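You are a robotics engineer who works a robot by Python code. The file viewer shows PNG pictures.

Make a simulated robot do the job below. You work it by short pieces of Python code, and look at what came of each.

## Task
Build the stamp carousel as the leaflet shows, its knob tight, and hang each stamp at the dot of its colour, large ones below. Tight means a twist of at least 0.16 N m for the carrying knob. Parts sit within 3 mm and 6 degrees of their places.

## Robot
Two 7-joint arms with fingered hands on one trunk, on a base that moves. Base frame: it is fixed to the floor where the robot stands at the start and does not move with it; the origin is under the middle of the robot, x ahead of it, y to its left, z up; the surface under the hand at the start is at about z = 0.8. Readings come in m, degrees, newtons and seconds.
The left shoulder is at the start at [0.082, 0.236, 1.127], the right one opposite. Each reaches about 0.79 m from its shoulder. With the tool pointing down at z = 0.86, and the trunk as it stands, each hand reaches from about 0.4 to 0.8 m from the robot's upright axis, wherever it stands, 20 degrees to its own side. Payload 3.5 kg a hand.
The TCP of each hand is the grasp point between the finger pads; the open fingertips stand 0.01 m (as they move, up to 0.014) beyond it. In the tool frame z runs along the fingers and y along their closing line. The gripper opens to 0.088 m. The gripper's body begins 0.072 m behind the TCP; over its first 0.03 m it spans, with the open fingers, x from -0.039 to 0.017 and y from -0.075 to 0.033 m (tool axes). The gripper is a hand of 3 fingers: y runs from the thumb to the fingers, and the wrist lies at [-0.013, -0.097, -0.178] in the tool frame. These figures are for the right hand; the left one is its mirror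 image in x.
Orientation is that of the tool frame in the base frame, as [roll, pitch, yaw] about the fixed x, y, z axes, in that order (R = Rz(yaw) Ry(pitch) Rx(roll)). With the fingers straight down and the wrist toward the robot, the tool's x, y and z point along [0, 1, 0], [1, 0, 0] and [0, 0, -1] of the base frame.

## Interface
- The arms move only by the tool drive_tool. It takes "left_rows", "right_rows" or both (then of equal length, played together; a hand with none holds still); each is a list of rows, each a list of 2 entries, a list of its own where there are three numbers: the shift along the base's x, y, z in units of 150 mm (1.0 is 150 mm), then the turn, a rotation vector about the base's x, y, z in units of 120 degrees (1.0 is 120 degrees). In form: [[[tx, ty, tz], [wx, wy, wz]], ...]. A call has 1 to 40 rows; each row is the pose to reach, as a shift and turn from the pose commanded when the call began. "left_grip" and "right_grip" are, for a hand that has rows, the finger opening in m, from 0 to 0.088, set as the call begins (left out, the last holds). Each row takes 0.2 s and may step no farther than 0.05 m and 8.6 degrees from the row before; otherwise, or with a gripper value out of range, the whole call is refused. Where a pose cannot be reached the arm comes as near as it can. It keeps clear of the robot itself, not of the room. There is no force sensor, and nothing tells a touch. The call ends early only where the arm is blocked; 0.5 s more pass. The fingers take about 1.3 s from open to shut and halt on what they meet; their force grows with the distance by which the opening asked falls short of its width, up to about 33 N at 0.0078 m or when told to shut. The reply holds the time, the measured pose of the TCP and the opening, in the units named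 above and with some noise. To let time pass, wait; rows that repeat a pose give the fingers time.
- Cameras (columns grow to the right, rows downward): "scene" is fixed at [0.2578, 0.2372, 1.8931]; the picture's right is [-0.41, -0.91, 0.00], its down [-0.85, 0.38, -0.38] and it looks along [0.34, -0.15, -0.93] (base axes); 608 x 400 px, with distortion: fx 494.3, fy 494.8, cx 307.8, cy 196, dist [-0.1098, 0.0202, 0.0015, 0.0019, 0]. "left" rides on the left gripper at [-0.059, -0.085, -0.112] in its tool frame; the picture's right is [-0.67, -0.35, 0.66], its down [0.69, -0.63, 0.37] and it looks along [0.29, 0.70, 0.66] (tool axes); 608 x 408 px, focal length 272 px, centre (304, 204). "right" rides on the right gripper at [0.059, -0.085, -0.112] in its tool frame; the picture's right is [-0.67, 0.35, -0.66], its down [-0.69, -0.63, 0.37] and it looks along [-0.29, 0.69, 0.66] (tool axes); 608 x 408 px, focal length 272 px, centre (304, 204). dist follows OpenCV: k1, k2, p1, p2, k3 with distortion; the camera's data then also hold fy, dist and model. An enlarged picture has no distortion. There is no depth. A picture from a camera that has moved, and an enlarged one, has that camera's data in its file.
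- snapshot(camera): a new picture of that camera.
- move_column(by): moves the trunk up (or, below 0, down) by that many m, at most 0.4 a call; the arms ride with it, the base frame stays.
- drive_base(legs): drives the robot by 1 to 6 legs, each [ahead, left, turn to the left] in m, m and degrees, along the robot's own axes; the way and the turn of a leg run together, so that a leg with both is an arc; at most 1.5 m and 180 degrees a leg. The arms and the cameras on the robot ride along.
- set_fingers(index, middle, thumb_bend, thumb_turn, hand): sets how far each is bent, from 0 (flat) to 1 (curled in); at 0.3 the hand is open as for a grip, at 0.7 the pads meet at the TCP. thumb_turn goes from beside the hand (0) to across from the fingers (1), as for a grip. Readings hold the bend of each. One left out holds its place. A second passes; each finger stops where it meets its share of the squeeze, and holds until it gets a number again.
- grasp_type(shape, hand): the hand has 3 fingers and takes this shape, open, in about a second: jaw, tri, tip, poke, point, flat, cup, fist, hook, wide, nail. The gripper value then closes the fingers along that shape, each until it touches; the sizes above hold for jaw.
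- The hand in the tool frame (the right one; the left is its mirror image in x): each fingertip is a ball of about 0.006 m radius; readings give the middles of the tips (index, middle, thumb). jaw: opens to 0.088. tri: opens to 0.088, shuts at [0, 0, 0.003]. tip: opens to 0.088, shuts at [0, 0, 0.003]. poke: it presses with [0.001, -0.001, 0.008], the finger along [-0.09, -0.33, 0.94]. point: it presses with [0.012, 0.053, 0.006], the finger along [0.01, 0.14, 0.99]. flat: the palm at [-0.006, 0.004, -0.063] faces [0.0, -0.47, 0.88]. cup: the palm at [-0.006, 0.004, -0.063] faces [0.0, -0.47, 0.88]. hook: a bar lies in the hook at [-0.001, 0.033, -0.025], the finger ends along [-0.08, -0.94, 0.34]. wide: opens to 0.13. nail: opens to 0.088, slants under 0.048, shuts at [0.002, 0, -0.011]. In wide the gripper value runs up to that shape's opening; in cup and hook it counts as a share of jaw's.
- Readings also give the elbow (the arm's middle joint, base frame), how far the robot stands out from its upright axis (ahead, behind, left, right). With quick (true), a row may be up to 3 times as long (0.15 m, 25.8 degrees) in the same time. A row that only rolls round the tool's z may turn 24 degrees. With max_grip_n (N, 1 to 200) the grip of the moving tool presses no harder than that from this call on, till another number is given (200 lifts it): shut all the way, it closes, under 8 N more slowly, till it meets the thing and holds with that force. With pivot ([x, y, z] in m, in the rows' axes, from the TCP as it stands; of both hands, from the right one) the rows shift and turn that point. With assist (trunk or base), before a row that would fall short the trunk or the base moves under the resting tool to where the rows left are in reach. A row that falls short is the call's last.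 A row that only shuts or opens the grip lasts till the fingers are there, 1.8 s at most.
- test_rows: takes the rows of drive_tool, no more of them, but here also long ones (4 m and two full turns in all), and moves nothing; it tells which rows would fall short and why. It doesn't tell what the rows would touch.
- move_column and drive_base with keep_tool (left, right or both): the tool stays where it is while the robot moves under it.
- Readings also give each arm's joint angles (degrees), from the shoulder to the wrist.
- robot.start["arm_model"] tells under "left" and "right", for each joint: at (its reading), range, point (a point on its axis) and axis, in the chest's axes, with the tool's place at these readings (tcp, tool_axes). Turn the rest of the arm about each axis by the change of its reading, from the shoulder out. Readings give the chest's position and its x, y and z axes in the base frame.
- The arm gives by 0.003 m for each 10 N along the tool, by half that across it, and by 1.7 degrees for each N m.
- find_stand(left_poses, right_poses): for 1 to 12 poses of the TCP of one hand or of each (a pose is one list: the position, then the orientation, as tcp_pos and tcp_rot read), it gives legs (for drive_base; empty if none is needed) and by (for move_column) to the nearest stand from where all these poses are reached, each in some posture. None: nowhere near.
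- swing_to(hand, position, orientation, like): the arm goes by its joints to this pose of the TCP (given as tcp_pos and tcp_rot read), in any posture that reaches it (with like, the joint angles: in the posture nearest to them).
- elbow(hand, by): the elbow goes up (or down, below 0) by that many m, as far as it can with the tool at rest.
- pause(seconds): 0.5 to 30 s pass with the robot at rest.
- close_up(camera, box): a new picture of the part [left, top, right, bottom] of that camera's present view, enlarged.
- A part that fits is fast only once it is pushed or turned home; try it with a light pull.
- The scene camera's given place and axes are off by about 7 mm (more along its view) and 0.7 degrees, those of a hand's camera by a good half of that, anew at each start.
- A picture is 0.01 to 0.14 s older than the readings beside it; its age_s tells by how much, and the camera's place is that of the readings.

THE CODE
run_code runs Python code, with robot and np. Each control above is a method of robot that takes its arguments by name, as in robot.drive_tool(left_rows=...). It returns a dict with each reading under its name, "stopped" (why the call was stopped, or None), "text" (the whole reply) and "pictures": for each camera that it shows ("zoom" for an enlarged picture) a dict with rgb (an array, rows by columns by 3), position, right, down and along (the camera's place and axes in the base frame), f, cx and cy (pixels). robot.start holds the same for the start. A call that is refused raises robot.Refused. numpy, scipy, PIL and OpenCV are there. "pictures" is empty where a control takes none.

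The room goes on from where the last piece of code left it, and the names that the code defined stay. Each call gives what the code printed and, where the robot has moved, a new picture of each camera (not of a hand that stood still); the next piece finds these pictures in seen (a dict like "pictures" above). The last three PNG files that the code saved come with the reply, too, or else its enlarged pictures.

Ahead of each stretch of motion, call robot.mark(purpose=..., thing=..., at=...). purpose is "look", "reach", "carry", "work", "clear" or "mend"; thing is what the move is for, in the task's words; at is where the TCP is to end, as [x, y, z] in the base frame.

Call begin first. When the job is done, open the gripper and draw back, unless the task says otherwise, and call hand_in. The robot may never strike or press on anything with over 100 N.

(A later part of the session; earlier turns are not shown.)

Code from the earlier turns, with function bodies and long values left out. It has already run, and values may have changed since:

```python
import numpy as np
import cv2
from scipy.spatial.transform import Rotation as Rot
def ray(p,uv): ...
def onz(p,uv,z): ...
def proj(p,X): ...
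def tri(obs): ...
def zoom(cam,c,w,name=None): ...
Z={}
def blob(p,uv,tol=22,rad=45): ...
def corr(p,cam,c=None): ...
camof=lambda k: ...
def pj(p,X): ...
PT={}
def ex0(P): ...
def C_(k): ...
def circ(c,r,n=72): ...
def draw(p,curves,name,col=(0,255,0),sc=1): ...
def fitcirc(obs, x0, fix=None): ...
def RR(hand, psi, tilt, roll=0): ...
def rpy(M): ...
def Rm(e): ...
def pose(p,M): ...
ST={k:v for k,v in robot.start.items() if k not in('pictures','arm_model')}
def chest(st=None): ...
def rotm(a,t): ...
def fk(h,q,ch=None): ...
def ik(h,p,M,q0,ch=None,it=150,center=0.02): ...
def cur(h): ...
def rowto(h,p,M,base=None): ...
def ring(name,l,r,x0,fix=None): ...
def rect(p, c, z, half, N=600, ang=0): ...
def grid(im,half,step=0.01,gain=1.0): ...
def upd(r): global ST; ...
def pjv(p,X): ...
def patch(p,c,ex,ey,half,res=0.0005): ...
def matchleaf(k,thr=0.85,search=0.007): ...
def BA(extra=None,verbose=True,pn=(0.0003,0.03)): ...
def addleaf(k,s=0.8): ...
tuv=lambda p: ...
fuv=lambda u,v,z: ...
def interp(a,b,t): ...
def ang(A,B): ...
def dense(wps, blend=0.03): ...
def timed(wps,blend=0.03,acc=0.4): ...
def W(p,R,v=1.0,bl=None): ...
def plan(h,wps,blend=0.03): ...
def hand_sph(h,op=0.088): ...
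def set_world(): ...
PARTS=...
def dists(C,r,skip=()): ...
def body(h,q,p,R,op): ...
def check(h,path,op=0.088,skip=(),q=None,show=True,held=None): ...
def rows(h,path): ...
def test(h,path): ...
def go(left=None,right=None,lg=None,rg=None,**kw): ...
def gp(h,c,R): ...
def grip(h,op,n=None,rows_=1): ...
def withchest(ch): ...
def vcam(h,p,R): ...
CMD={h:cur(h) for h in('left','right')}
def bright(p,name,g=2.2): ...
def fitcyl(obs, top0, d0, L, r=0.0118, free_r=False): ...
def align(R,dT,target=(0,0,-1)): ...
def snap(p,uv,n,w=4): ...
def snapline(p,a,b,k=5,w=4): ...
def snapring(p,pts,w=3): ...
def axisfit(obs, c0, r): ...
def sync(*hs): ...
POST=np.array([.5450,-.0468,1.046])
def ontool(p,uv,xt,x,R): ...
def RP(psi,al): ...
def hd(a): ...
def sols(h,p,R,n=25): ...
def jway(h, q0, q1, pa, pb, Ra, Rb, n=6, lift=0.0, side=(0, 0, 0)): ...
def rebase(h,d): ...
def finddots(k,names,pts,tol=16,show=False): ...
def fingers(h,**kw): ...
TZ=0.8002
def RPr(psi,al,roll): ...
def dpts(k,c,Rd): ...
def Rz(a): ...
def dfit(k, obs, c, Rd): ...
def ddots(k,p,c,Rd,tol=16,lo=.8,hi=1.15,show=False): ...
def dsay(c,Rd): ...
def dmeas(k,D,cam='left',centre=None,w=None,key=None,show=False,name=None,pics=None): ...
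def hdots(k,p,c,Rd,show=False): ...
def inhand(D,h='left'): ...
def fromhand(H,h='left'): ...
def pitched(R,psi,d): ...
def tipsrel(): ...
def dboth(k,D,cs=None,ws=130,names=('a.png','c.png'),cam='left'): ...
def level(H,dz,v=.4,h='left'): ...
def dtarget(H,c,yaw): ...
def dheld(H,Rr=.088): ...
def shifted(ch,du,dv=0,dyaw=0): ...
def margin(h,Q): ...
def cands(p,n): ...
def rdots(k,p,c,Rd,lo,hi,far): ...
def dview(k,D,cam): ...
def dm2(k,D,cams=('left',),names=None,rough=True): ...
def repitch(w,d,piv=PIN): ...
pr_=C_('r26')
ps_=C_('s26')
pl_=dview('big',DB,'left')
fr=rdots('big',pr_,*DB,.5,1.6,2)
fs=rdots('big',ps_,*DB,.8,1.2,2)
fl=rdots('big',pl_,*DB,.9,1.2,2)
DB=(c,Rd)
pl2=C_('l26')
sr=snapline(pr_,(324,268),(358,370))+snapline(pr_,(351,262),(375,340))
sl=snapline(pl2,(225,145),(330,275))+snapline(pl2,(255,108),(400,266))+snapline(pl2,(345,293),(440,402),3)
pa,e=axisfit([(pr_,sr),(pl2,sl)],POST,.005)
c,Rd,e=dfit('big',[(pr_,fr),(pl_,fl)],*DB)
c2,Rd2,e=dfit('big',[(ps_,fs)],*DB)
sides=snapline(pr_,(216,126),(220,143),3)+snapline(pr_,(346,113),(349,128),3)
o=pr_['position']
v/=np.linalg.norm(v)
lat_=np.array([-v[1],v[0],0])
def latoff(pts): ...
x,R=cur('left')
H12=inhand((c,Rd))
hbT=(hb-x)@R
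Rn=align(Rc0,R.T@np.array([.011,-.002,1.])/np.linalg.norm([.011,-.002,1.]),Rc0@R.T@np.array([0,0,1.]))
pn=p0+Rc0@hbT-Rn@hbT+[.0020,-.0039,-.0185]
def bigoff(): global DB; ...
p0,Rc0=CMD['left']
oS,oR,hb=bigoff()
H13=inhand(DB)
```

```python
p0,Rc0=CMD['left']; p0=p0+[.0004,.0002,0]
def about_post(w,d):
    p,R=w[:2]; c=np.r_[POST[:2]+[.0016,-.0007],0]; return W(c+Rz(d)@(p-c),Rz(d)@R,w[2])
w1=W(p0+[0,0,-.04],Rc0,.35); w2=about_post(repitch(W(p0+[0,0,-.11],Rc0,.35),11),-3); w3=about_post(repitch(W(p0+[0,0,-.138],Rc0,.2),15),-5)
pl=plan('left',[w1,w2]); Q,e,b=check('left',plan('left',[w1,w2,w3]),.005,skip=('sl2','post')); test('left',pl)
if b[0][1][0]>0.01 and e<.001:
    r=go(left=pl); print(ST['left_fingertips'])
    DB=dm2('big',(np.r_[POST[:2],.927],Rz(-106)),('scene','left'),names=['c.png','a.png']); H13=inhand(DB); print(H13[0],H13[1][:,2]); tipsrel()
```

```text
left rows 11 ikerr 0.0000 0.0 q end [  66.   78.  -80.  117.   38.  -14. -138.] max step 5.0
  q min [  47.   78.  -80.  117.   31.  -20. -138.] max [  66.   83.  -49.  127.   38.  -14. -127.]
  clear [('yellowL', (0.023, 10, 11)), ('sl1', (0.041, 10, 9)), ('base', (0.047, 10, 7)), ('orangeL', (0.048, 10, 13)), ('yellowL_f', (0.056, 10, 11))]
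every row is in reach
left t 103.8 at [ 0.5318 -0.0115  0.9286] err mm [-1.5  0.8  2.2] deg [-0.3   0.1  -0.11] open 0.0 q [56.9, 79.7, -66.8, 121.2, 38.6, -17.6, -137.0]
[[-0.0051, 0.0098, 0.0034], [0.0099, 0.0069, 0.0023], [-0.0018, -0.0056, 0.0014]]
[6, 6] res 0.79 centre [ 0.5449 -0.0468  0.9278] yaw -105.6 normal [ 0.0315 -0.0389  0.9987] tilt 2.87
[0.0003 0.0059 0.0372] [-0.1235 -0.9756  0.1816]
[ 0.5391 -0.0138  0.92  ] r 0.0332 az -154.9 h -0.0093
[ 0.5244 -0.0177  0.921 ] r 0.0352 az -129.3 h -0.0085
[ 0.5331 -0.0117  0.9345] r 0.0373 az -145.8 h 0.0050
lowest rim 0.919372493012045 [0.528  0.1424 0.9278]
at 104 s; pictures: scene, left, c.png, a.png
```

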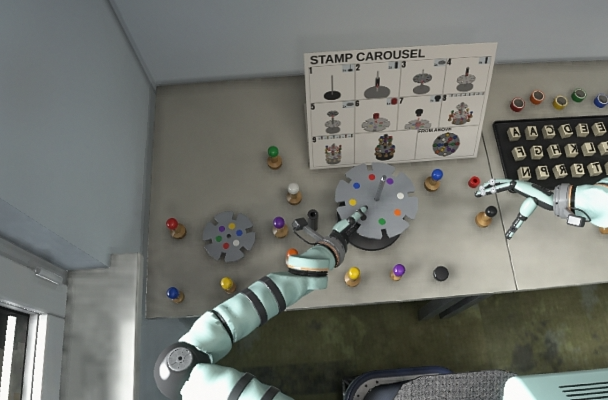

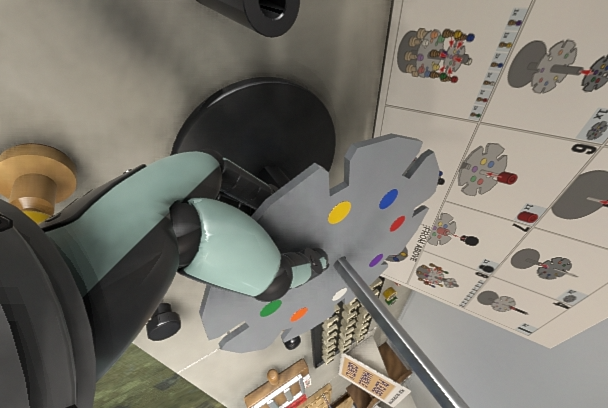

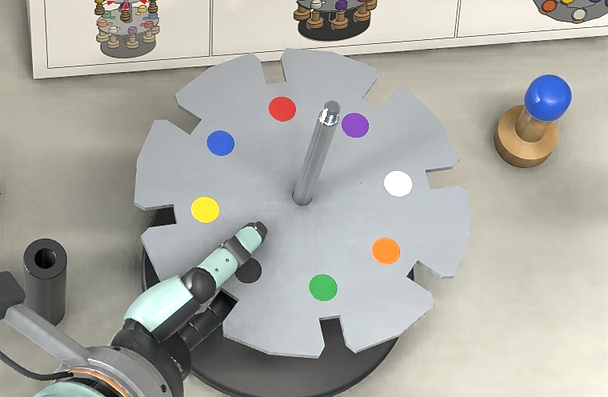

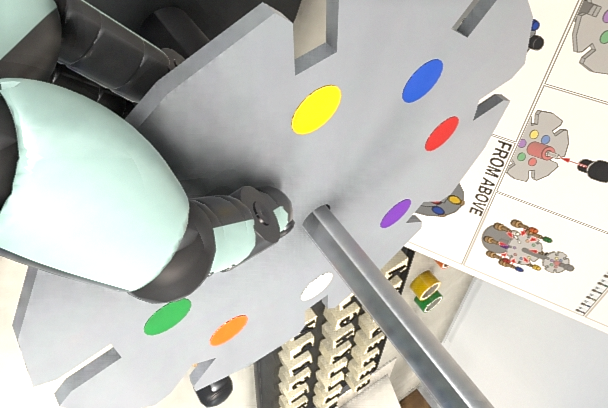

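```python
w3=about_post(repitch(W(CMD['left'][0]+[0,0,-.0305],CMD['left'][1],.2),4),-2)
pl=plan('left',[w3]); Q,e,b=check('left',pl,.005,skip=('sl2','post'))
if b[0][1][0]>0.01 and e<.001:
    r=go(left=pl); print(ST['left_fingertips'])
    DB=dm2('big',(np.r_[POST[:2],.898],Rz(-108)),('scene','left'),rough=False); tipsrel()
    Z['r27']=zoom('right',(235,190),170); bright(Z['r27'],'b.png',1.3)
SL1=np.array([.5818,.0865,.889])
for name,p,R in[('sl1 -110',SL1-[0,0,.015],RR('left',-110,50)),('sl1 -70',SL1-[0,0,.015],RR('left',-70,50)),('top-100',POST+[0,0,.08],RR('left',-100,52)),('low-100',np.r_[POST[:2],.975],RR('left',-100,52))]:
    print(name)
    for q,el in sols('left',p,R,14): print('  ',np.round(q),np.round(tuv(el),2))
```

```text
left rows 4 ikerr 0.0000 0.0 q end [  64.   78.  -79.  116.   40.  -14. -140.] max step 3.0
  q min [  59.   78.  -79.  116.   39.  -16. -140.] max [  64.   79.  -70.  119.   40.  -14. -138.]
  clear [('yellowL', (0.023, 3, 11)), ('sl1', (0.041, 3, 9)), ('base', (0.045, 3, 7)), ('orangeL', (0.046, 3, 13)), ('yellowL_f', (0.054, 3, 11))]
left t 105.1 at [ 0.5334 -0.011   0.8993] err mm [-1.2  1.   3.1] deg [ 0.04 -0.04 -0.03] open 0.0 q [62.5, 78.5, -75.8, 118.0, 42.2, -15.7, -142.4]
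[[-0.0055, 0.0071, 0.0038], [0.0094, 0.006, 0.003], [-0.0021, -0.0063, 0.0009]]
[6, 6] res 2.83 centre [ 0.5449 -0.046   0.9037] yaw -106.5 normal [-0.0083  0.0429  0.999 ] tilt 2.51
[ 0.5407 -0.0131  0.8931] r 0.0337 az -156.2 h -0.0091
[ 0.5262 -0.0169  0.8925] r 0.0350 az -131.1 h -0.0098
[ 0.5349 -0.0111  0.9058] r 0.0362 az -147.5 h 0.0037
lowest rim 0.89585516351509 [0.5278 0.1431 0.9037]
sl1 -110
   [  93.   83. -114.  100.   13.    9.  129.] [0.21 0.5  1.18]
   [  39.   76.  -40.  100.  -94.   34. -156.] [0.16 0.52 1.06]
   [ 26.  49.  -2.  99.  92. -71.  48.] [0.15 0.46 0.93]
   [ 102.   80. -128.  100. -128.  -12.  -76.] [0.23 0.48 1.2 ]
sl1 -70
   [ 113.   74. -138.  120.   17.  -51. -165.] [0.25 0.45 1.23]
   [  22.   10.   14.  119.  163.   96. -157.] [0.13 0.3  0.83]
top-100
   [ 108.   79.  -79.  111. -112.   56. -105.] [0.23 0.46 1.24]
   [ 129.   79. -105.  111.   99.  -43.  102.] [0.21 0.45 1.29]
   [ 93. -22.  58. 111.  83. 161. 106.] [0.29 0.07 1.06]
low-100
   [ 137.   59. -146.  115.    4.  -19. -169.] [0.26 0.37 1.31]
   [ 97.  76. -92. 116.  61. -39. 123.] [0.25 0.46 1.19]
   [  86.   75.  -78.  116. -139.   46.  -87.] [0.25 0.47 1.16]
   [  43.   11.    7.  114.   68. -120.   84.] [0.23 0.27 0.88]
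at 105 s; pictures: scene, left, b.png
```

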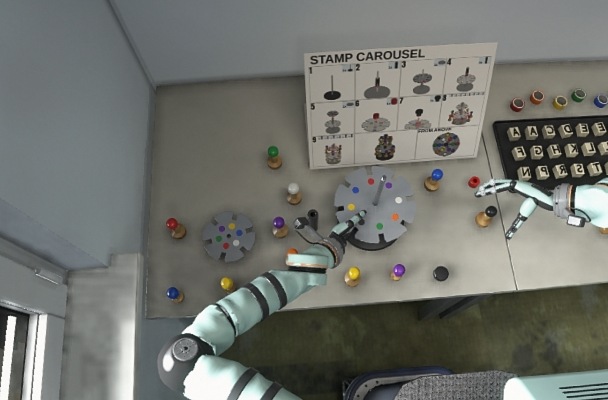

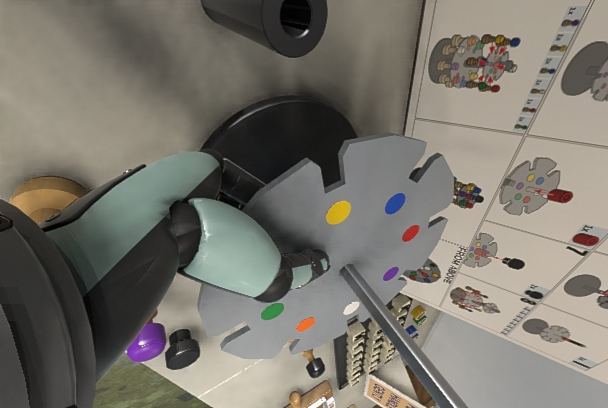

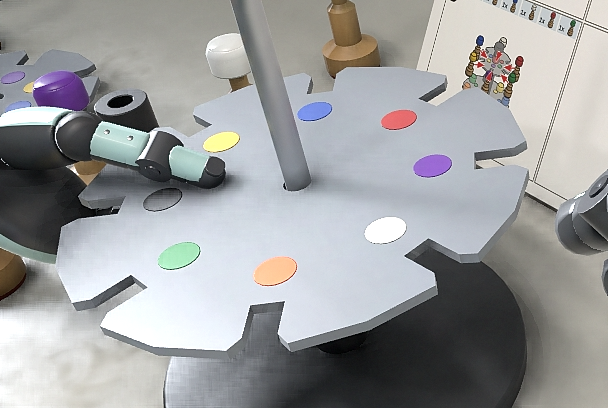

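```python
robot.mark(purpose='clear',thing='large disc',at=[.505,.07,.90])
r=grip('left',.036,n=12)
DB=dm2('big',DB,('scene','left'),rough=False); tipsrel()
PARTS['big']=(POST[0],POST[1],.897,.903,.089); PARTS['sl1']=(SL1[0],SL1[1],TZ,.889,.012); set_world()
p0,Rc0=CMD['left']; z=Rc0[:,2]; ps=np.degrees(np.arctan2(z[1],z[0])); print(ps)
wa=W(p0-hd(ps)*.035+[0,0,0],pitched(Rc0,ps,4),.5); wb=W(p0-hd(ps)*.085+[0,0,.0],pitched(Rc0,ps,20),.6,.015); wc=W(p0-hd(ps)*.10+[0,0,.06],pitched(Rc0,ps,25),1)
RS=RR('left',-105,48); GS=gp('left',SL1-[0,0,.016],RS); preS=GS-RS[:,2]*.06+[0,0,.005]
qa=ik('left',wc[0],wc[1],ST['left_joint angles'],center=.002)[0]
for q1 in([39,76,-40,100,-94,34,-156],[50,76,-40,100,70,-45,80]):
    qb=ik('left',preS,RS,q1,center=.002)[0]; print(qa.round(),qb.round())
    pl=plan('left',[wa,wb,wc]+jway('left',qa,qb,wc[0],preS,wc[1],RS,lift=.05)+[W(GS,RS,.4)]); check('left',pl[4:],.036,skip=('sl1',)); test('left',pl)
```

```text
left t 107.1 at [ 0.5332 -0.0113  0.8969] err mm [-1.4  0.7  0.7] deg [-0.02 -0.17  0.06] open 0.035 q [62.3, 78.3, -75.7, 117.8, 41.9, -15.7, -142.3]
[[-0.005, 0.0242, 0.0029], [0.0092, 0.024, 0.0028], [-0.0005, -0.0249, 0.0026]] [0.53, 0.54, 0.55, 1.0]
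[6, 5] res 3.25 centre [ 0.5445 -0.0465  0.9029] yaw -106.3 normal [-0.005  -0.0088  0.9999] tilt 0.58
[ 0.5419 -0.0131  0.8737] r 0.0333 az -159.0 h -0.0295
[ 0.5285 -0.0174  0.8722] r 0.0330 az -134.4 h -0.0308
[ 0.5313 -0.013   0.9218] r 0.0361 az -142.3 h 0.0187
lowest rim 0.8979959342016609 [0.5275 0.1426 0.9029]
-72.06323164023547
[  52.   94.  -46.  127.  104.  -57. -171.] [  35.   85.  -33.  102.  -86.   35. -156.]
left rows 23 ikerr 0.0004 0.1 q end [  65.   86.  -78.  103.  -82.   11. -142.] max step 49.0
  q min [  46.   86. -106.  103.  -82.  -54. -171.] max [  91.   98.  -36.  127.   99.   21. -142.]
  clear [('orangeL', (0.02, 0, 9)), ('big', (0.02, 0, 2)), ('purpleL', (0.026, 22, 11)), ('whiteL', (0.029, 22, 4)), ('yellowL', (0.046, 0, 4))]
every row is in reach
[  52.   94.  -46.  127.  104.  -57. -171.] [ 38.  86. -37. 102. 114. -33.  40.]
left rows 37 ikerr 0.0001 0.0 q end [ 70.  86. -85. 103. 108.  -9.  40.] max step 51.0
  q min [  56.   86. -106.  103.   79.  -54. -171.] max [ 91.  99. -54. 127. 130.  -9.  40.]
  clear [('orangeL', (0.02, 0, 9)), ('big', (0.021, 0, 2)), ('purpleL', (0.026, 36, 11)), ('whiteL', (0.029, 36, 4)), ('yellowL', (0.047, 0, 4))]
left hand would fall short: row 15, 16, 17, 18, 19, 20, 21 (row 15: joint 6, 7 at its end (1 is at the shoulder); short by 0.005 m and 174.0 degrees; another posture of the arm reaches the last pose; with assist the robot looks for a place from which the rows are in reach)
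at 107 s; pictures: scene, left, 330_zoom.png, 332_zoom.png
```

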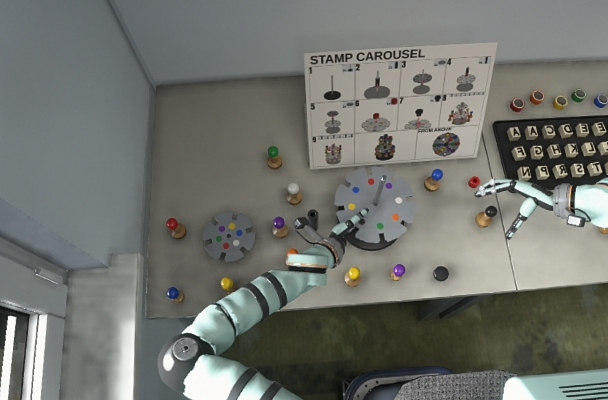

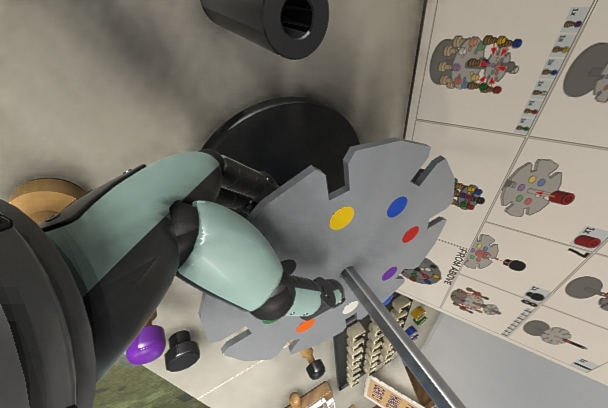

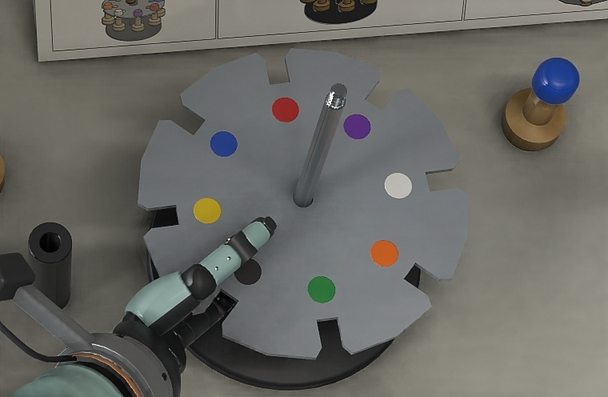

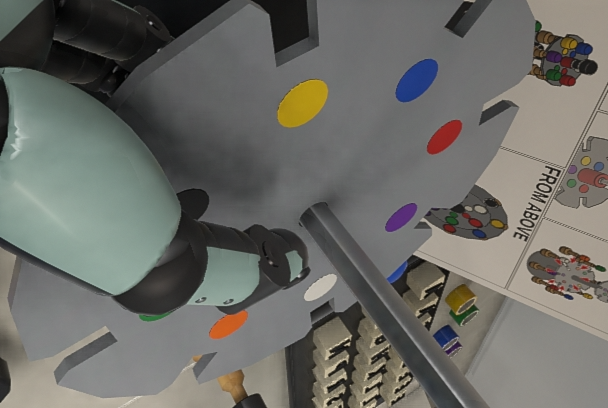

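```python
def sway(h,pa,Ra,pb,Rb,n=5,lift=0.,via=None):
    wo=np.array([-.013 if h=='right' else .013,-.097,-.178]); wa=pa+Ra@wo; wb=pb+Rb@wo; out=[]
    for t in np.linspace(0,1,n+1)[1:-1]:
        if via is None: R=interp((pa,Ra),(pb,Rb),t)[1]
        else: R=interp((pa,Ra),(pa,via),2*t)[1] if t<.5 else interp((pa,via),(pb,Rb),2*t-1)[1]
        out.append(W(wa*(1-t)+wb*t+np.array([0,0,lift])*np.sin(np.pi*t)-R@wo,R,1,.05))
    return out+[W(pb,Rb,1)]
wa=W(p0-hd(ps)*.035,pitched(Rc0,ps,3),.5); wb=W(p0-hd(ps)*.082+[0,0,.003],pitched(Rc0,ps,10),.6,.012)
wc=W(p0-hd(ps)*.095+[0,0,.055],pitched(Rc0,ps,10)@Rot.from_rotvec(np.array([0,.6,.8])*np.radians(15)).as_matrix(),1)
for sg in(1,-1):
  wc=W(wc[0],pitched(Rc0,ps,10)@Rot.from_rotvec(np.array([0,.6,.8])*np.radians(15*sg)).as_matrix(),1)
  for psi in(-95,-105):
    RS=RR('left',psi,50); GS=gp('left',SL1-[0,0,.016],RS); preS=GS-RS[:,2]*.06+[0,0,.005]
    print(sg,psi,ang(wc[1],RS))
    pl=plan('left',[wa,wb,wc]+sway('left',wc[0],wc[1],preS,RS,lift=.03)+[W(GS,RS,.4)]); check('left',pl[3:],.036,skip=('sl1',)); test('left',pl)
```

```text
1 -95 89.21938106346705
left rows 18 ikerr 0.0180 3.5 q end [ 110.   80. -136.  109.  -29.  -17. -161.] max step 32.0
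  q min [  84.   80. -146.  109.  -29.  -17. -171.] max [ 128.   93. -103.  126.   64.   -1. -161.]
  clear [('orangeL', (0.015, 0, 9)), ('purpleL', (0.026, 17, 7)), ('big', (0.027, 0, 2)), ('whiteL', (0.033, 17, 4)), ('yellowL', (0.047, 0, 4))]
left hand would fall short: row 6, 7, 8, 9, 10, 11, 12, 13, 14, 15, 16 (row 6: joint 3, 7 at its end (1 is at the shoulder); short by 0.006 m and 2.0 degrees; another posture of the arm reaches the last pose; with assist the robot looks for a place from which the rows are in reach)
1 -105 94.90879444787605
left rows 18 ikerr 0.0161 3.1 q end [  88.   85. -107.  104.  -60.    2. -153.] max step 87.0
  q min [  85.   85. -146.  104.  -60.  -11. -171.] max [132.  96. -98. 126.  65.  15. -97.]
  clear [('orangeL', (0.016, 0, 9)), ('big', (0.027, 0, 0)), ('whiteL', (0.029, 17, 4)), ('purpleL', (0.029, 17, 11)), ('yellowL', (0.048, 0, 4))]
left hand would fall short: row 6, 7, 8, 9, 10, 11, 12, 13, 14, 15 (row 6: joint 3, 7 at its end (1 is at the shoulder); short by 0.009 m and 3.0 degrees; another posture of the arm reaches the last pose; with assist the robot looks for a place from which the rows are in reach)
-1 -95 118.68426852489098
left rows 20 ikerr 0.0168 3.3 q end [ 110.   80. -136.  109.  -29.  -17. -161.] max step 41.0
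  q min [  84.   80. -146.  109.  -29.  -17. -171.] max [ 131.   98. -102.  129.   83.   -4. -161.]
  clear [('orangeL', (0.018, 0, 9)), ('purpleL', (0.026, 19, 7)), ('big', (0.027, 0, 1)), ('whiteL', (0.033, 19, 4)), ('yellowL', (0.045, 0, 4))]
left hand would fall short: row 8, 9, 10, 11, 12, 13, 14, 15, 16, 17, 18, 19 (row 8: joint 3, 7 at its end (1 is at the shoulder); short by 0.009 m and 8.0 degrees; another posture of the arm reaches the last pose; with assist the robot looks for a place from which the rows are in reach)
-1 -105 124.73605669540444
left rows 21 ikerr 0.0169 3.4 q end [  87.   85. -106.  104.  -62.    2. -151.] max step 90.0
  q min [  84.   85. -146.  104.  -62.  -15. -171.] max [132.  97. -97. 129.  83.  15. -95.]
  clear [('orangeL', (0.018, 0, 9)), ('big', (0.027, 0, 1)), ('whiteL', (0.029, 20, 4)), ('purpleL', (0.029, 20, 11)), ('yellowL', (0.045, 0, 4))]
left hand would fall short: row 7, 8, 9, 10, 11, 12, 13, 14, 15, 16, 17, 18 (row 7: joint 3, 7 at its end (1 is at the shoulder); short by 0.006 m and 4.0 degrees; another posture of the arm reaches the last pose; with assist the robot looks for a place from which the rows are in reach)
at 107 s; pictures: scene
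```

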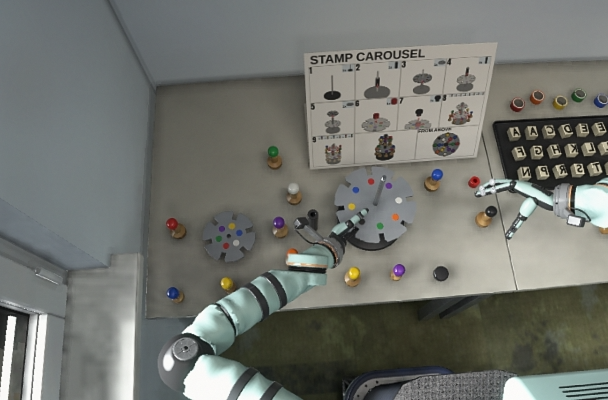

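```python
def jcheck(h,q0,q1,op=.04,skip=(),n=25,held=None):
    best={}
    for i,t in enumerate(np.linspace(0,1,n)):
        q=np.array(q0)*(1-t)+np.array(q1)*t; p,R,P,A=fk(h,q); C,r=body(h,q,p,R,op)
        if held is not None: C=np.r_[C,p+held[0]@R.T]; r=np.r_[r,held[1]]
        for nme,d in dists(C,r,skip).items():
            j=int(d.argmin())
            if nme not in best or d[j]<best[nme][0]: best[nme]=(round(float(d[j]),3),i,j)
    print('  swing clear',sorted(best.items(),key=lambda a:a[1][0])[:4])
wa=W(p0-hd(ps)*.035,pitched(Rc0,ps,2),.5); wb=W(p0-hd(ps)*.082+[0,0,.004],pitched(Rc0,ps,6),.6,.012); wc=W(p0-hd(ps)*.095+[0.01,0,.09],pitched(Rc0,ps,0),1)
pl=plan('left',[wa,wb,wc]); Q,_,_=check('left',pl,.036,skip=('big',)); test('left',pl); qa=Q[-1]
for psi in(-90,-105):
    RS=RR('left',psi,50); GS=gp('left',SL1-[0,0,.016],RS); preS=GS-RS[:,2]*.07+[0,0,.02]
    qb=ik('left',preS,RS,[35,85,-33,102,-86,35,-156],center=.002)[0]; print(psi,qb.round()); jcheck('left',qa,qb,.036)
    Rt=RR('left',-95,57)
    pl=timed([W(preS,RS),W(GS,RS,.4,.001),W(GS+[0,0,.13],RS),W(POST+[0,.03,.10],Rt),W(POST+[0,0,.085],Rt,1,.001),W(np.r_[POST[:2],.976],Rt)]); check('left',pl,.036,skip=('sl1','post'),q=qb)
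```

```text
left rows 7 ikerr 0.0000 0.0 q end [ 129.   98. -146.  126.   31.    6. -133.] max step 27.0
  q min [  64.   79. -146.  117.   31.  -14. -158.] max [ 129.   98.  -78.  126.   56.    6. -133.]
  clear [('orangeL', (0.015, 3, 9)), ('yellowL', (0.023, 0, 11)), ('sl2', (0.023, 0, 1)), ('post', (0.03, 0, 1)), ('base', (0.04, 0, 7))]
every row is in reach
-90 [  36.   94.  -35.  115. -122.   34. -106.]
  swing clear [('big', (0.031, 16, 1)), ('sl1', (0.036, 21, 1)), ('purpleL', (0.056, 23, 1)), ('orangeL', (0.07, 0, 9))]
left rows 18 ikerr 0.0000 0.0 q end [  72.   68.  -56.  117. -148.   70.  -99.] max step 10.0
  q min [  36.   68.  -56.  111. -148.   34. -116.] max [  89.   92.  -35.  118. -124.   86.  -99.]
  clear [('purpleL', (0.025, 4, 7)), ('whiteL', (0.037, 4, 4)), ('big', (0.038, 5, 2)), ('orangeL', (0.039, 4, 12)), ('sill', (0.046, 4, 18))]
-105 [  38.   88.  -33.  103.  -87.   38. -155.]
  swing clear [('big', (0.047, 18, 1)), ('sl1', (0.05, 22, 1)), ('purpleL', (0.059, 24, 1)), ('post', (0.059, 11, 0))]
left rows 18 ikerr 0.0000 0.0 q end [  74.   69.  -59.  117. -148.   68.  -97.] max step 11.0
  q min [  38.   69.  -59.  103. -148.   31. -153.] max [ 91.  88. -34. 117. -88.  84. -97.]
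  clear [('whiteL', (0.03, 4, 4)), ('purpleL', (0.033, 4, 7)), ('big', (0.04, 5, 0)), ('orangeL', (0.043, 4, 5)), ('sill', (0.051, 4, 18))]
at 107 s; pictures: scene
```

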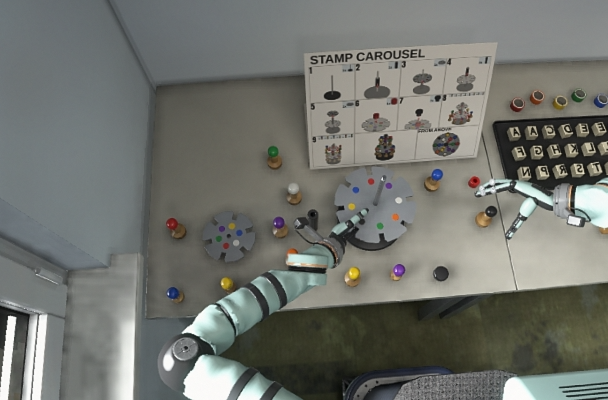

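```python
def fl_(R,d): return R@Rot.from_rotvec(np.array([0,.6,.8])*np.radians(d)).as_matrix()
wa=W(p0-hd(ps)*.035,pitched(Rc0,ps,5),.5); wb=W(p0-hd(ps)*.085+[0,0,.003],fl_(pitched(Rc0,ps,17),-8),.6,.012); wc=W(p0-hd(ps)*.095+[0.01,0,.075],fl_(pitched(Rc0,ps,24),-22),1)
pl=plan('left',[wa,wb,wc]); Q,e,b=check('left',pl,.036,skip=('big',)); test('left',pl); qa=Q[-1]
check('left',pl[3:],.036,q=Q[2])
RS=RR('left',-98,50); GS=gp('left',SL1-[0,0,.016],RS); preS=GS-RS[:,2]*.065+[0,0,.015]
qb=ik('left',preS,RS,[35,85,-33,102,-86,35,-156],center=.002)[0]; print(qb.round()); jcheck('left',qa,qb,.036)
```

```text
left rows 9 ikerr 0.0000 0.0 q end [ 104.   97. -103.  128.  105.  -43. -152.] max step 13.0
  q min [  65.   79. -107.  117.   43.  -43. -157.] max [ 104.   97.  -79.  128.  105.  -14. -143.]
  clear [('sl2', (0.021, 0, 1)), ('yellowL', (0.023, 0, 11)), ('orangeL', (0.024, 4, 9)), ('post', (0.028, 0, 1)), ('base', (0.041, 0, 7))]
every row is in reach
left rows 6 ikerr 0.0000 0.0 q end [ 104.   97. -103.  128.  105.  -43. -152.] max step 13.0
  q min [  83.   89. -107.  124.   61.  -43. -157.] max [ 104.   97. -100.  128.  105.  -17. -151.]
  clear [('big', (0.012, 0, 2)), ('orangeL', (0.024, 1, 9)), ('yellowL', (0.042, 1, 4)), ('sl1', (0.046, 0, 3)), ('base', (0.052, 0, 1))]
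[  40.   91.  -39.  109. -101.   30. -130.]
  swing clear [('purpleL', (0.05, 24, 1)), ('sl1', (0.051, 23, 1)), ('big', (0.055, 0, 1)), ('whiteL', (0.064, 24, 1))]
at 107 s; pictures: scene
```

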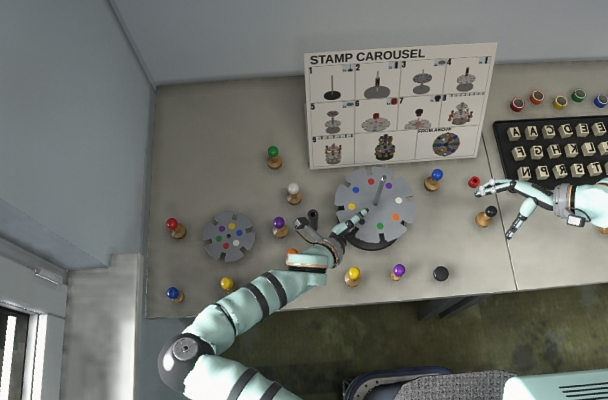

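```python
r=go(left=pl)
def swing(h,p,R,like):
    r=upd(robot.swing_to(hand=h,position=list(map(float,p)),orientation=list(map(float,rpy(R))),like=list(map(float,like))))
    CMD[h]=(np.array(p,float),R); x,Rr=cur(h); print(h,'t',r['t'],'at',x,'err',np.round((x-p)*1000,1),round(ang(R,Rr),2),ST[h+'_joint angles']); return r
preS=GS-RS[:,2]*.075+[0,0,.035]
qb=ik('left',preS,RS,[40,90,-39,105,-95,35,-135],center=.002)[0]; print(qb.round()); jcheck('left',ST['left_joint angles'],qb,.036)
robot.mark(purpose='reach',thing='long sleeve',at=list(map(float,GS)))
r=swing('left',preS,RS,qb)
Z['l28']=zoom('left',(360,290),200); bright(Z['l28'],'a.png',1.8)
```

```text
left t 109.2 at [0.5136 0.078  0.9718] err mm [-1.7 -0.4  0.6] deg [0.03 0.16 0.01] open 0.0356 q [95.5, 97.8, -92.3, 128.9, 104.6, -46.2, -150.1]
[  40.   94.  -37.  109.  -95.   33. -135.]
  swing clear [('big', (0.06, 0, 1)), ('lwall', (0.075, 24, 18)), ('purpleL', (0.076, 24, 1)), ('sl1', (0.076, 1, 0))]
left t 113.0 at [0.5891 0.1349 0.969 ] err [ 0.5 -0.1  0.3] 0.1 [40.0, 95.3, -36.7, 109.9, -94.8, 31.8, -133.6]
at 113 s; pictures: scene, left, a.png
```

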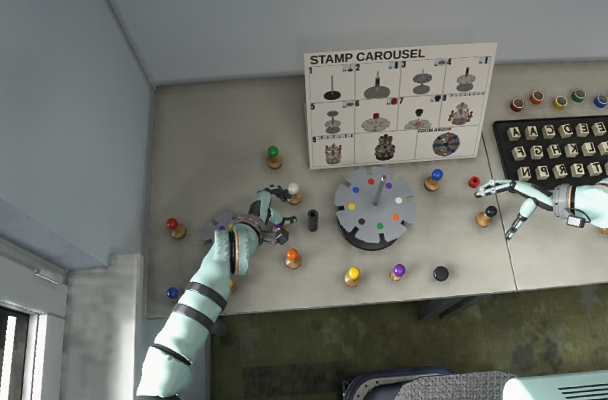

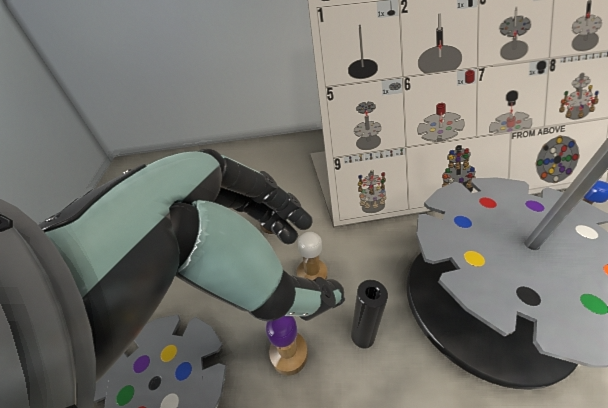

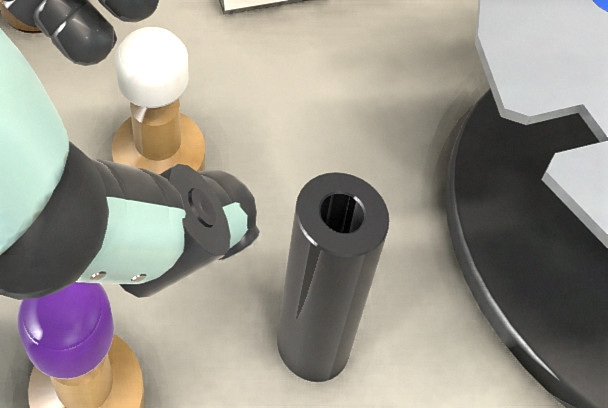

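```python
p=C_('l28')
a,e=fitcirc([(p,snapring(p,[(296,205),(310,181),(335,173),(365,181),(384,200)])+[(389,222),(377,247),(350,257),(320,247),(301,228)])],[.5818,.0865,.889,.012],fix=[2]); print(a,e)
b,e=fitcirc([(p,snapring(p,[(280,358),(292,374),(315,381),(336,376),(348,362)]))],[.5818,.0865,TZ,.012],fix=[2,3]); print(b,e)
Z['l28_leaf']=zoom('left',(455,100),310); o=matchleaf('l28_leaf'); pp=C_('l28_leaf')
print(len(o),np.mean([uv-pjv(pp,PT[n][None])[0] for k,n,uv,m in o if n in PT],0)/pp['f']*.45*1000)
GS=gp('left',np.r_[(a[:2]+b[:2])/2,.873],RS)
pl=plan('left',[W(GS-RS[:,2]*.035+[0,0,.003],RS,.7),W(GS,RS,.35)]); Q,e,bb=check('left',pl,.042,skip=('sl1',)); test('left',pl)
if bb[0][1][0]>0.01 and e<.001:
    r=go(left=pl,lg=.042)
    r=grip('left',0,12)
    Z['l29']=zoom('left',(305,275),170); bright(Z['l29'],'a.png',1.8)
```

```text
[0.5849 0.0864 0.889  0.0119] [ 0.1   0.02 -0.07 -0.02  0.01  0.01  0.01  0.1  -0.23  0.05]
[0.5848 0.0867 0.8002 0.012 ] [ 0.   -0.01  0.02 -0.02  0.  ]
21 [-2.9398 -2.0315]
left rows 6 ikerr 0.0000 0.0 q end [  41.   80.  -45.  107. -123.   30. -116.] max step 7.0
  q min [  41.   80.  -45.  107. -123.   30. -133.] max [  41.   93.  -38.  109.  -98.   32. -116.]
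  clear [('whiteL', (0.027, 5, 4)), ('purpleL', (0.028, 5, 9)), ('orangeL', (0.036, 5, 12)), ('big', (0.046, 5, 2)), ('whiteL_f', (0.051, 5, 1))]
every row is in reach
left t 114.7 at [0.584  0.0889 0.8749] err mm [-0.9  1.5 -1.4] deg [-0.21 -0.05 -0.04] open 0.0408 q [38.8, 79.8, -42.3, 108.0, -123.8, 30.8, -116.0]
left t 116.2 at [0.5841 0.089  0.8749] err mm [-0.8  1.6 -1.4] deg [-0.21 -0.05 -0.04] open 0.0185 q [38.8, 79.8, -42.3, 107.9, -123.8, 30.8, -116.0]
[[-0.005, 0.0142, 0.0036], [0.0092, 0.0152, 0.0024], [-0.0001, -0.0137, 0.0018]] [0.63, 0.62, 0.62, 1.0]
at 116 s; pictures: scene, left, a.png
```

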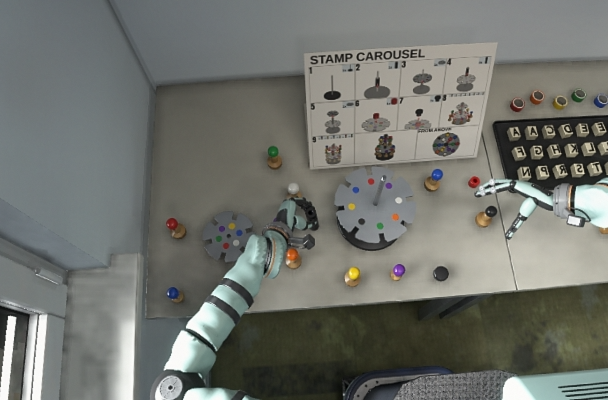

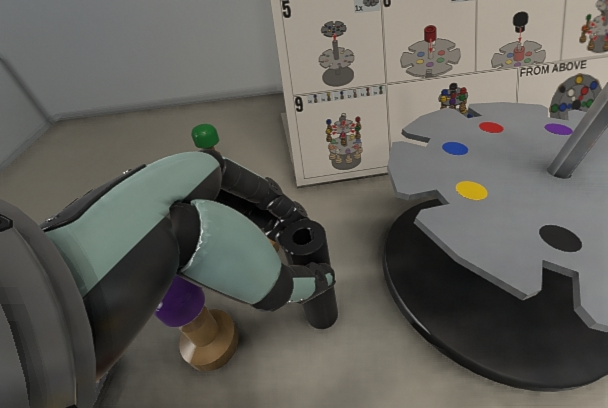

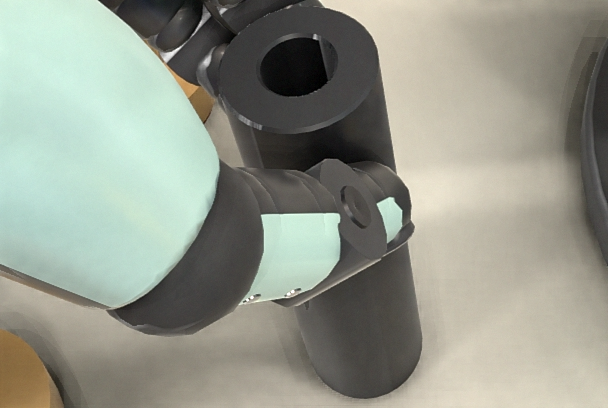

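```python
x,R=cur('left'); tT=(np.r_[(a[:2]+b[:2])/2,.889]-x)@R; dT=R.T@np.array([0,0,-1.]); L1=.089
del PARTS['sl1']; set_world()
dG=Rot.from_rotvec([0,np.radians(-4),0]).as_matrix()@dT; print(dT,dG)
Rt=align(RR('left',-97,54),dG); bT=tT+L1*dG
p3=POST+[.001,0,.016]-Rt@bT; p0,Rc0=CMD['left']
robot.mark(purpose='carry',thing='long sleeve',at=[float(POST[0]),float(POST[1]),.976])
pl=plan('left',[W(p0+[0,.003,.13],Rc0,.8),W(p3+[.01,.04,.02],Rt,.9),W(p3,Rt,.5)],blend=.04)
Q,e,bb=check('left',pl,.02,held=(np.array([tT+dG*s for s in(.04,.06,.078)]),np.full(3,.012)),skip=('table',)); test('left',pl)
if bb[0][1][0]>0.008 and e<.001:
    r=go(left=pl); print(ST['left_fingertips'])
    Z['r30']=zoom('right',(190,60),190); bright(Z['r30'],'b.png',1.4)
    Z['l30']=zoom('left',(310,285),190); bright(Z['l30'],'a.png',1.8)
    Z['s30']=zoom('scene',(385,165),102); bright(Z['s30'],'c.png',1.5)
```

```text
[ 0.6455 -0.0013  0.7638] [ 0.5906 -0.0013  0.807 ]
left rows 12 ikerr 0.0000 0.0 q end [  89.   73.  -49.  111. -127.   79. -113.] max step 8.0
  q min [  40.   73.  -49.  108. -127.   31. -122.] max [  89.   90.  -39.  114. -109.   79. -113.]
  clear [('post', (0.015, 11, 28)), ('purpleL', (0.032, 0, 7)), ('big', (0.034, 2, 27)), ('whiteL', (0.036, 0, 4)), ('base', (0.042, 0, 28))]
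every row is in reach
left t 119.6 at [ 0.5422 -0.042   1.1374] err mm [-3.1  1.4  0.3] deg [-0.   -0.   -0.14] open 0.0177 q [87.4, 72.7, -46.2, 112.3, -128.2, 81.4, -113.6]
[[-0.0049, 0.0134, 0.0037], [0.0098, 0.015, 0.0031], [-0.0001, -0.0137, 0.0018]]
at 120 s; pictures: scene, left, b.png, a.png, c.png
```

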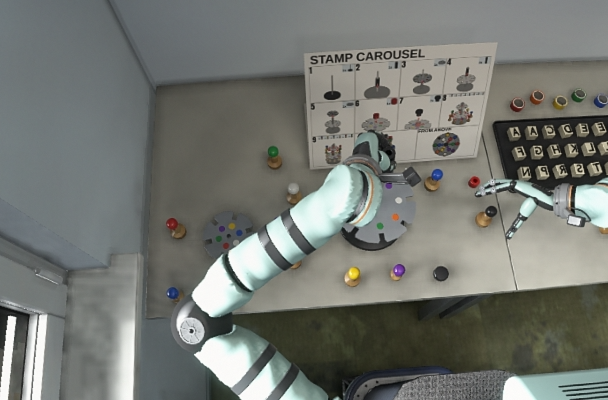

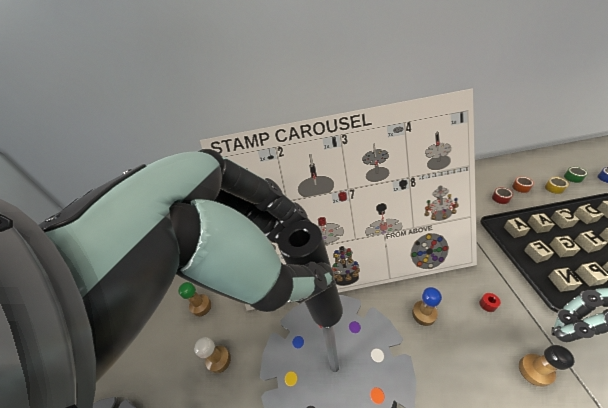

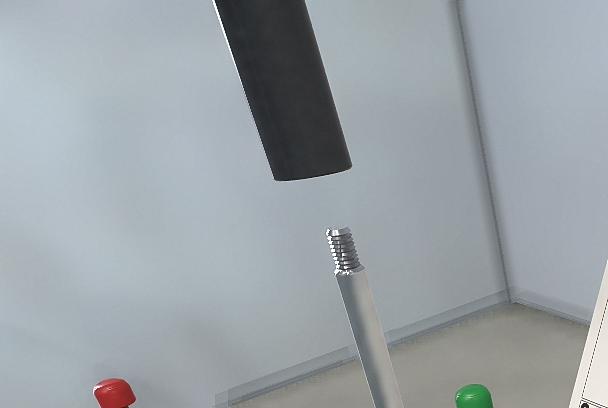

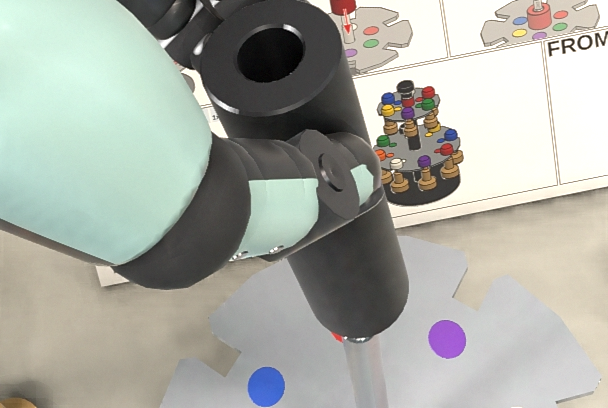

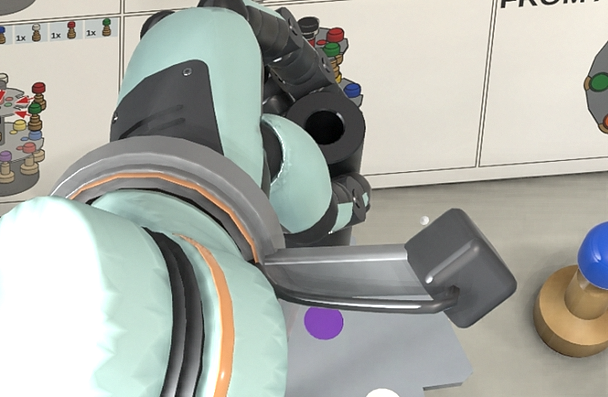

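```python
pr_,pl_=C_('r30'),C_('l30')
bright(dict(rgb=cv2.resize(pl_['rgb'][300:408,290:440],None,fx=4,fy=4,interpolation=cv2.INTER_CUBIC)),'a.png',1.5)
po=[(pr_,snapline(pr_,(339,288),(372,395))+snapline(pr_,(368,282),(398,390))),(pl_,snapline(pl_,(345,350),(353,400),w=3)+snapline(pl_,(380,350),(386,400),w=3))]
pa,e=axisfit(po,POST,.005); print('post',pa,e, np.round(po[1][1],1).tolist())
ob=[(pr_,'side',snapline(pr_,(215,10),(270,170))+snapline(pr_,(306,10),(349,155))),(pr_,'bot',snapring(pr_,[(279,181),(295,181),(315,178),(335,174),(348,170)])),
    (pl_,'top',snapring(pl_,[(200,68),(207,38),(222,18)])+snapring(pl_,[(325,12),(340,35),(341,60)])+snapring(pl_,[(320,92),(280,113),(245,115),(212,98)])),(pl_,'bot',snapring(pl_,[(318,318),(328,330),(340,335)])+snapring(pl_,[(380,333),(398,318),(408,295)])),(pl_,'side',snapline(pl_,(386,205),(406,275),3)+snapline(pl_,(294,272),(312,308),3))]
x,R=cur('left')
for L_ in(.089,.091):
    t,d=fitcyl(ob,x+R@tT,R@dG,L_,.012); b=t+L_*d; print('top',t,'dir',d,'bot',b,'tool',(t-x)@R,d@R)
```

```text
post [ 0.5449 -0.0452  0.0048] 0.33 [[344.7, 350.0], [347.2, 362.5], [350.1, 374.8], [353.5, 387.1], [354.9, 399.7], [379.7, 350.0], [381.2, 362.5], [383.7, 374.9], [386.0, 387.3], [387.3, 399.8]]
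rms mm 0.25 max 0.77
top [ 0.5467 -0.0385  1.1518] dir [-0.0544 -0.0783 -0.9954] bot [ 0.5418 -0.0454  1.0632] tool [-0.0052  0.004  -0.014 ] [ 0.5197 -0.0457  0.8531]
rms mm 0.34 max 0.69
top [ 0.5464 -0.0383  1.1522] dir [-0.0484 -0.0796 -0.9956] bot [ 0.542  -0.0456  1.0616] tool [-0.0054  0.0037 -0.0144] [ 0.5194 -0.0395  0.8536]
at 120 s; pictures: a.png
```

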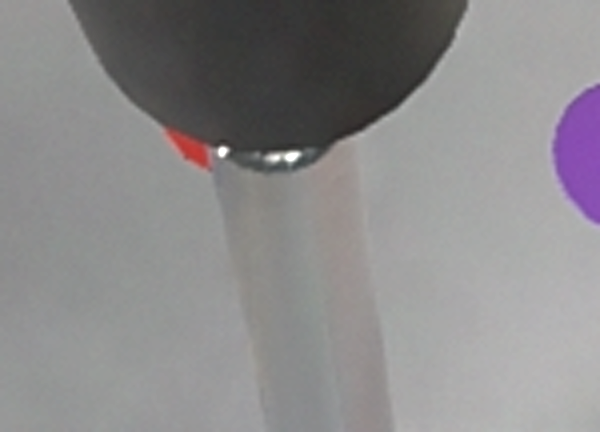

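```python
L1=.090; t,d=fitcyl(ob,x+R@tT,R@dG,L1,.012); b=t+L1*d; dT=d@R; bT=(b-x)@R; tT=(t-x)@R
p0,Rc0=CMD['left']; dR=align(R,dT)@R.T; Rn=dR@Rc0
pn=p0+Rc0@bT-Rn@bT+np.r_[pa[:2]-b[:2],1.0495-b[2]]
r=go(left=plan('left',[W(pn,Rn,.25)]))
def tubefit(L,tT,dT,h='left',wr=(190,75),show=True):
    # automatic edge points about the predicted outline; returns post xy and the tube's top, dir
    global pr_,pl_
    pr_=corr(zoom('right',wr,190),'right'); pl_=corr(zoom('left',(310,285),190),'left'); x,R=cur(h); t=x+R@tT; d=R@dT
    if show: bright(pr_,'b.png',1.4); bright(pl_,'a.png',1.8)
    return x,R,t,d
x,R,t,d=tubefit(L1,tT,dT,wr=(190,60))
```

```text
rms mm 0.37 max 0.84
left t 120.7 at [ 0.5426 -0.049   1.1241] err mm [-1.5 -0.  -0.7] deg [ 0.09 -0.08 -0.06] open 0.0177 q [90.1, 71.1, -50.5, 113.3, -133.6, 84.1, -114.2]
at 121 s; pictures: scene, left, b.png, a.png
```

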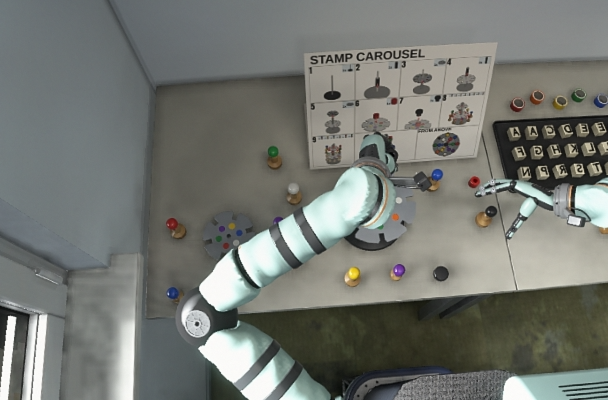

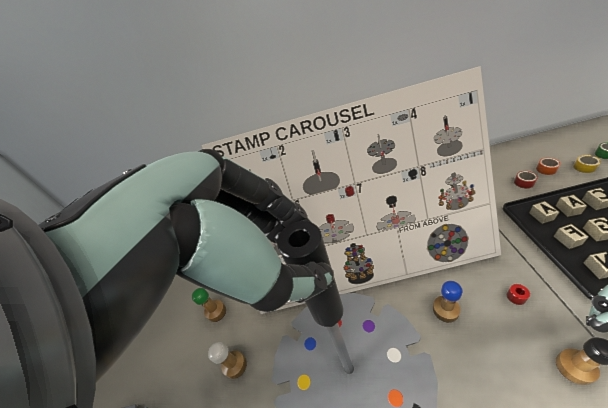

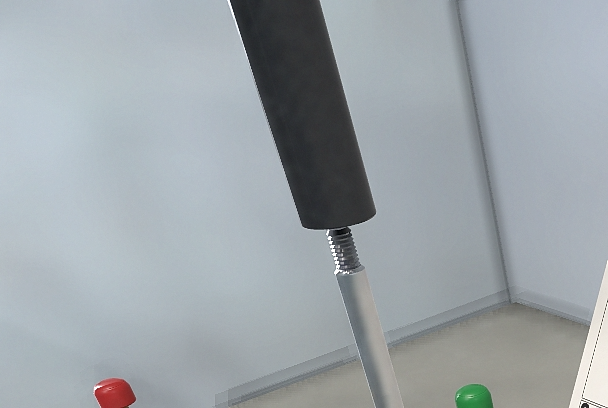

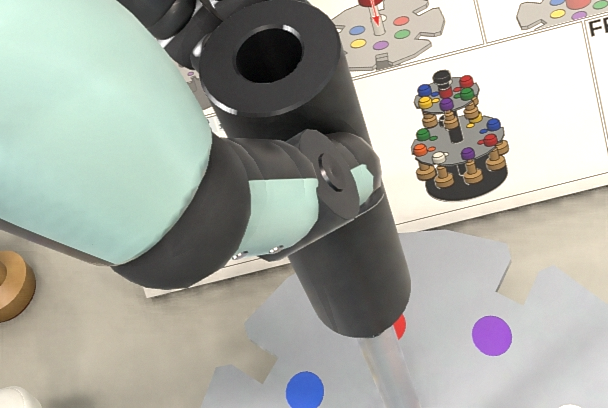

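```python
po=[(pr_,snapline(pr_,(339,288),(372,395))+snapline(pr_,(368,282),(398,390))),(pl_,snapline(pl_,(362,348),(383,400),w=3)+snapline(pl_,(398,345),(416,396),w=3))]
pa,e=axisfit(po,POST,.005); print('post',pa,e)
ob=[(pr_,'side',snapline(pr_,(231,10),(299,218))+snapline(pr_,(321,10),(373,203))),(pr_,'bot',snapring(pr_,[(307,229),(316,229),(324,229)])+snapring(pr_,[(355,225),(364,222),(372,218)])),
    (pl_,'top',snapring(pl_,[(198,68),(205,38),(220,18)])+snapring(pl_,[(323,12),(338,35),(339,60)])+snapring(pl_,[(318,92),(278,113),(243,115),(210,98)])),(pl_,'bot',snapring(pl_,[(320,318),(330,330),(342,335)])+snapring(pl_,[(400,316),(406,305),(410,295)])),(pl_,'side',snapline(pl_,(387,205),(408,275),3)+snapline(pl_,(295,272),(314,308),3))]
t,d=fitcyl(ob,t,d,L1,.012); b=t+L1*d; print('dir',d,'bot',b,'off',(pa[:2]-b[:2])*1000)
```

```text
post [ 0.5439 -0.0462  0.0047] 0.48
rms mm 0.54 max 1.22
dir [ 0.0025 -0.0025 -1.    ] bot [ 0.5453 -0.0469  1.0497] off [-1.4516  0.7583]
at 121 s; pictures: none, as the robot has not moved
```

```python
dT=d@R; bT=(b-x)@R; tT=(t-x)@R; xref=x+np.r_[pa[:2]-b[:2],0]
p0,Rc0=CMD['left']; dl=np.r_[pa[:2]-b[:2],0]
r=go(left=plan('left',[W(p0+dl+[0,0,-.002],Rc0,.1,.001),W(p0+dl+[0,0,-.018],Rc0,.1),W(p0+dl+[0,0,-.045],Rc0,.25)])); print(ST['left_fingertips'],(cur('left')[0]-xref)*1000)
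x,R,t,d=tubefit(L1,tT,dT,wr=(195,85))
```

```text
left t 122.5 at [ 0.5414 -0.0479  1.0802] err mm [-1.2  0.3  0.4] deg [ 0.11  0.   -0.02] open 0.0177 q [84.5, 71.1, -51.8, 116.6, -137.8, 79.9, -109.8]
[[-0.0049, 0.0134, 0.0037], [0.0098, 0.015, 0.0031], [-0.0001, -0.0137, 0.0018]] [  0.2516   0.3417 -43.9   ]
at 122 s; pictures: scene, left, b.png, a.png
```

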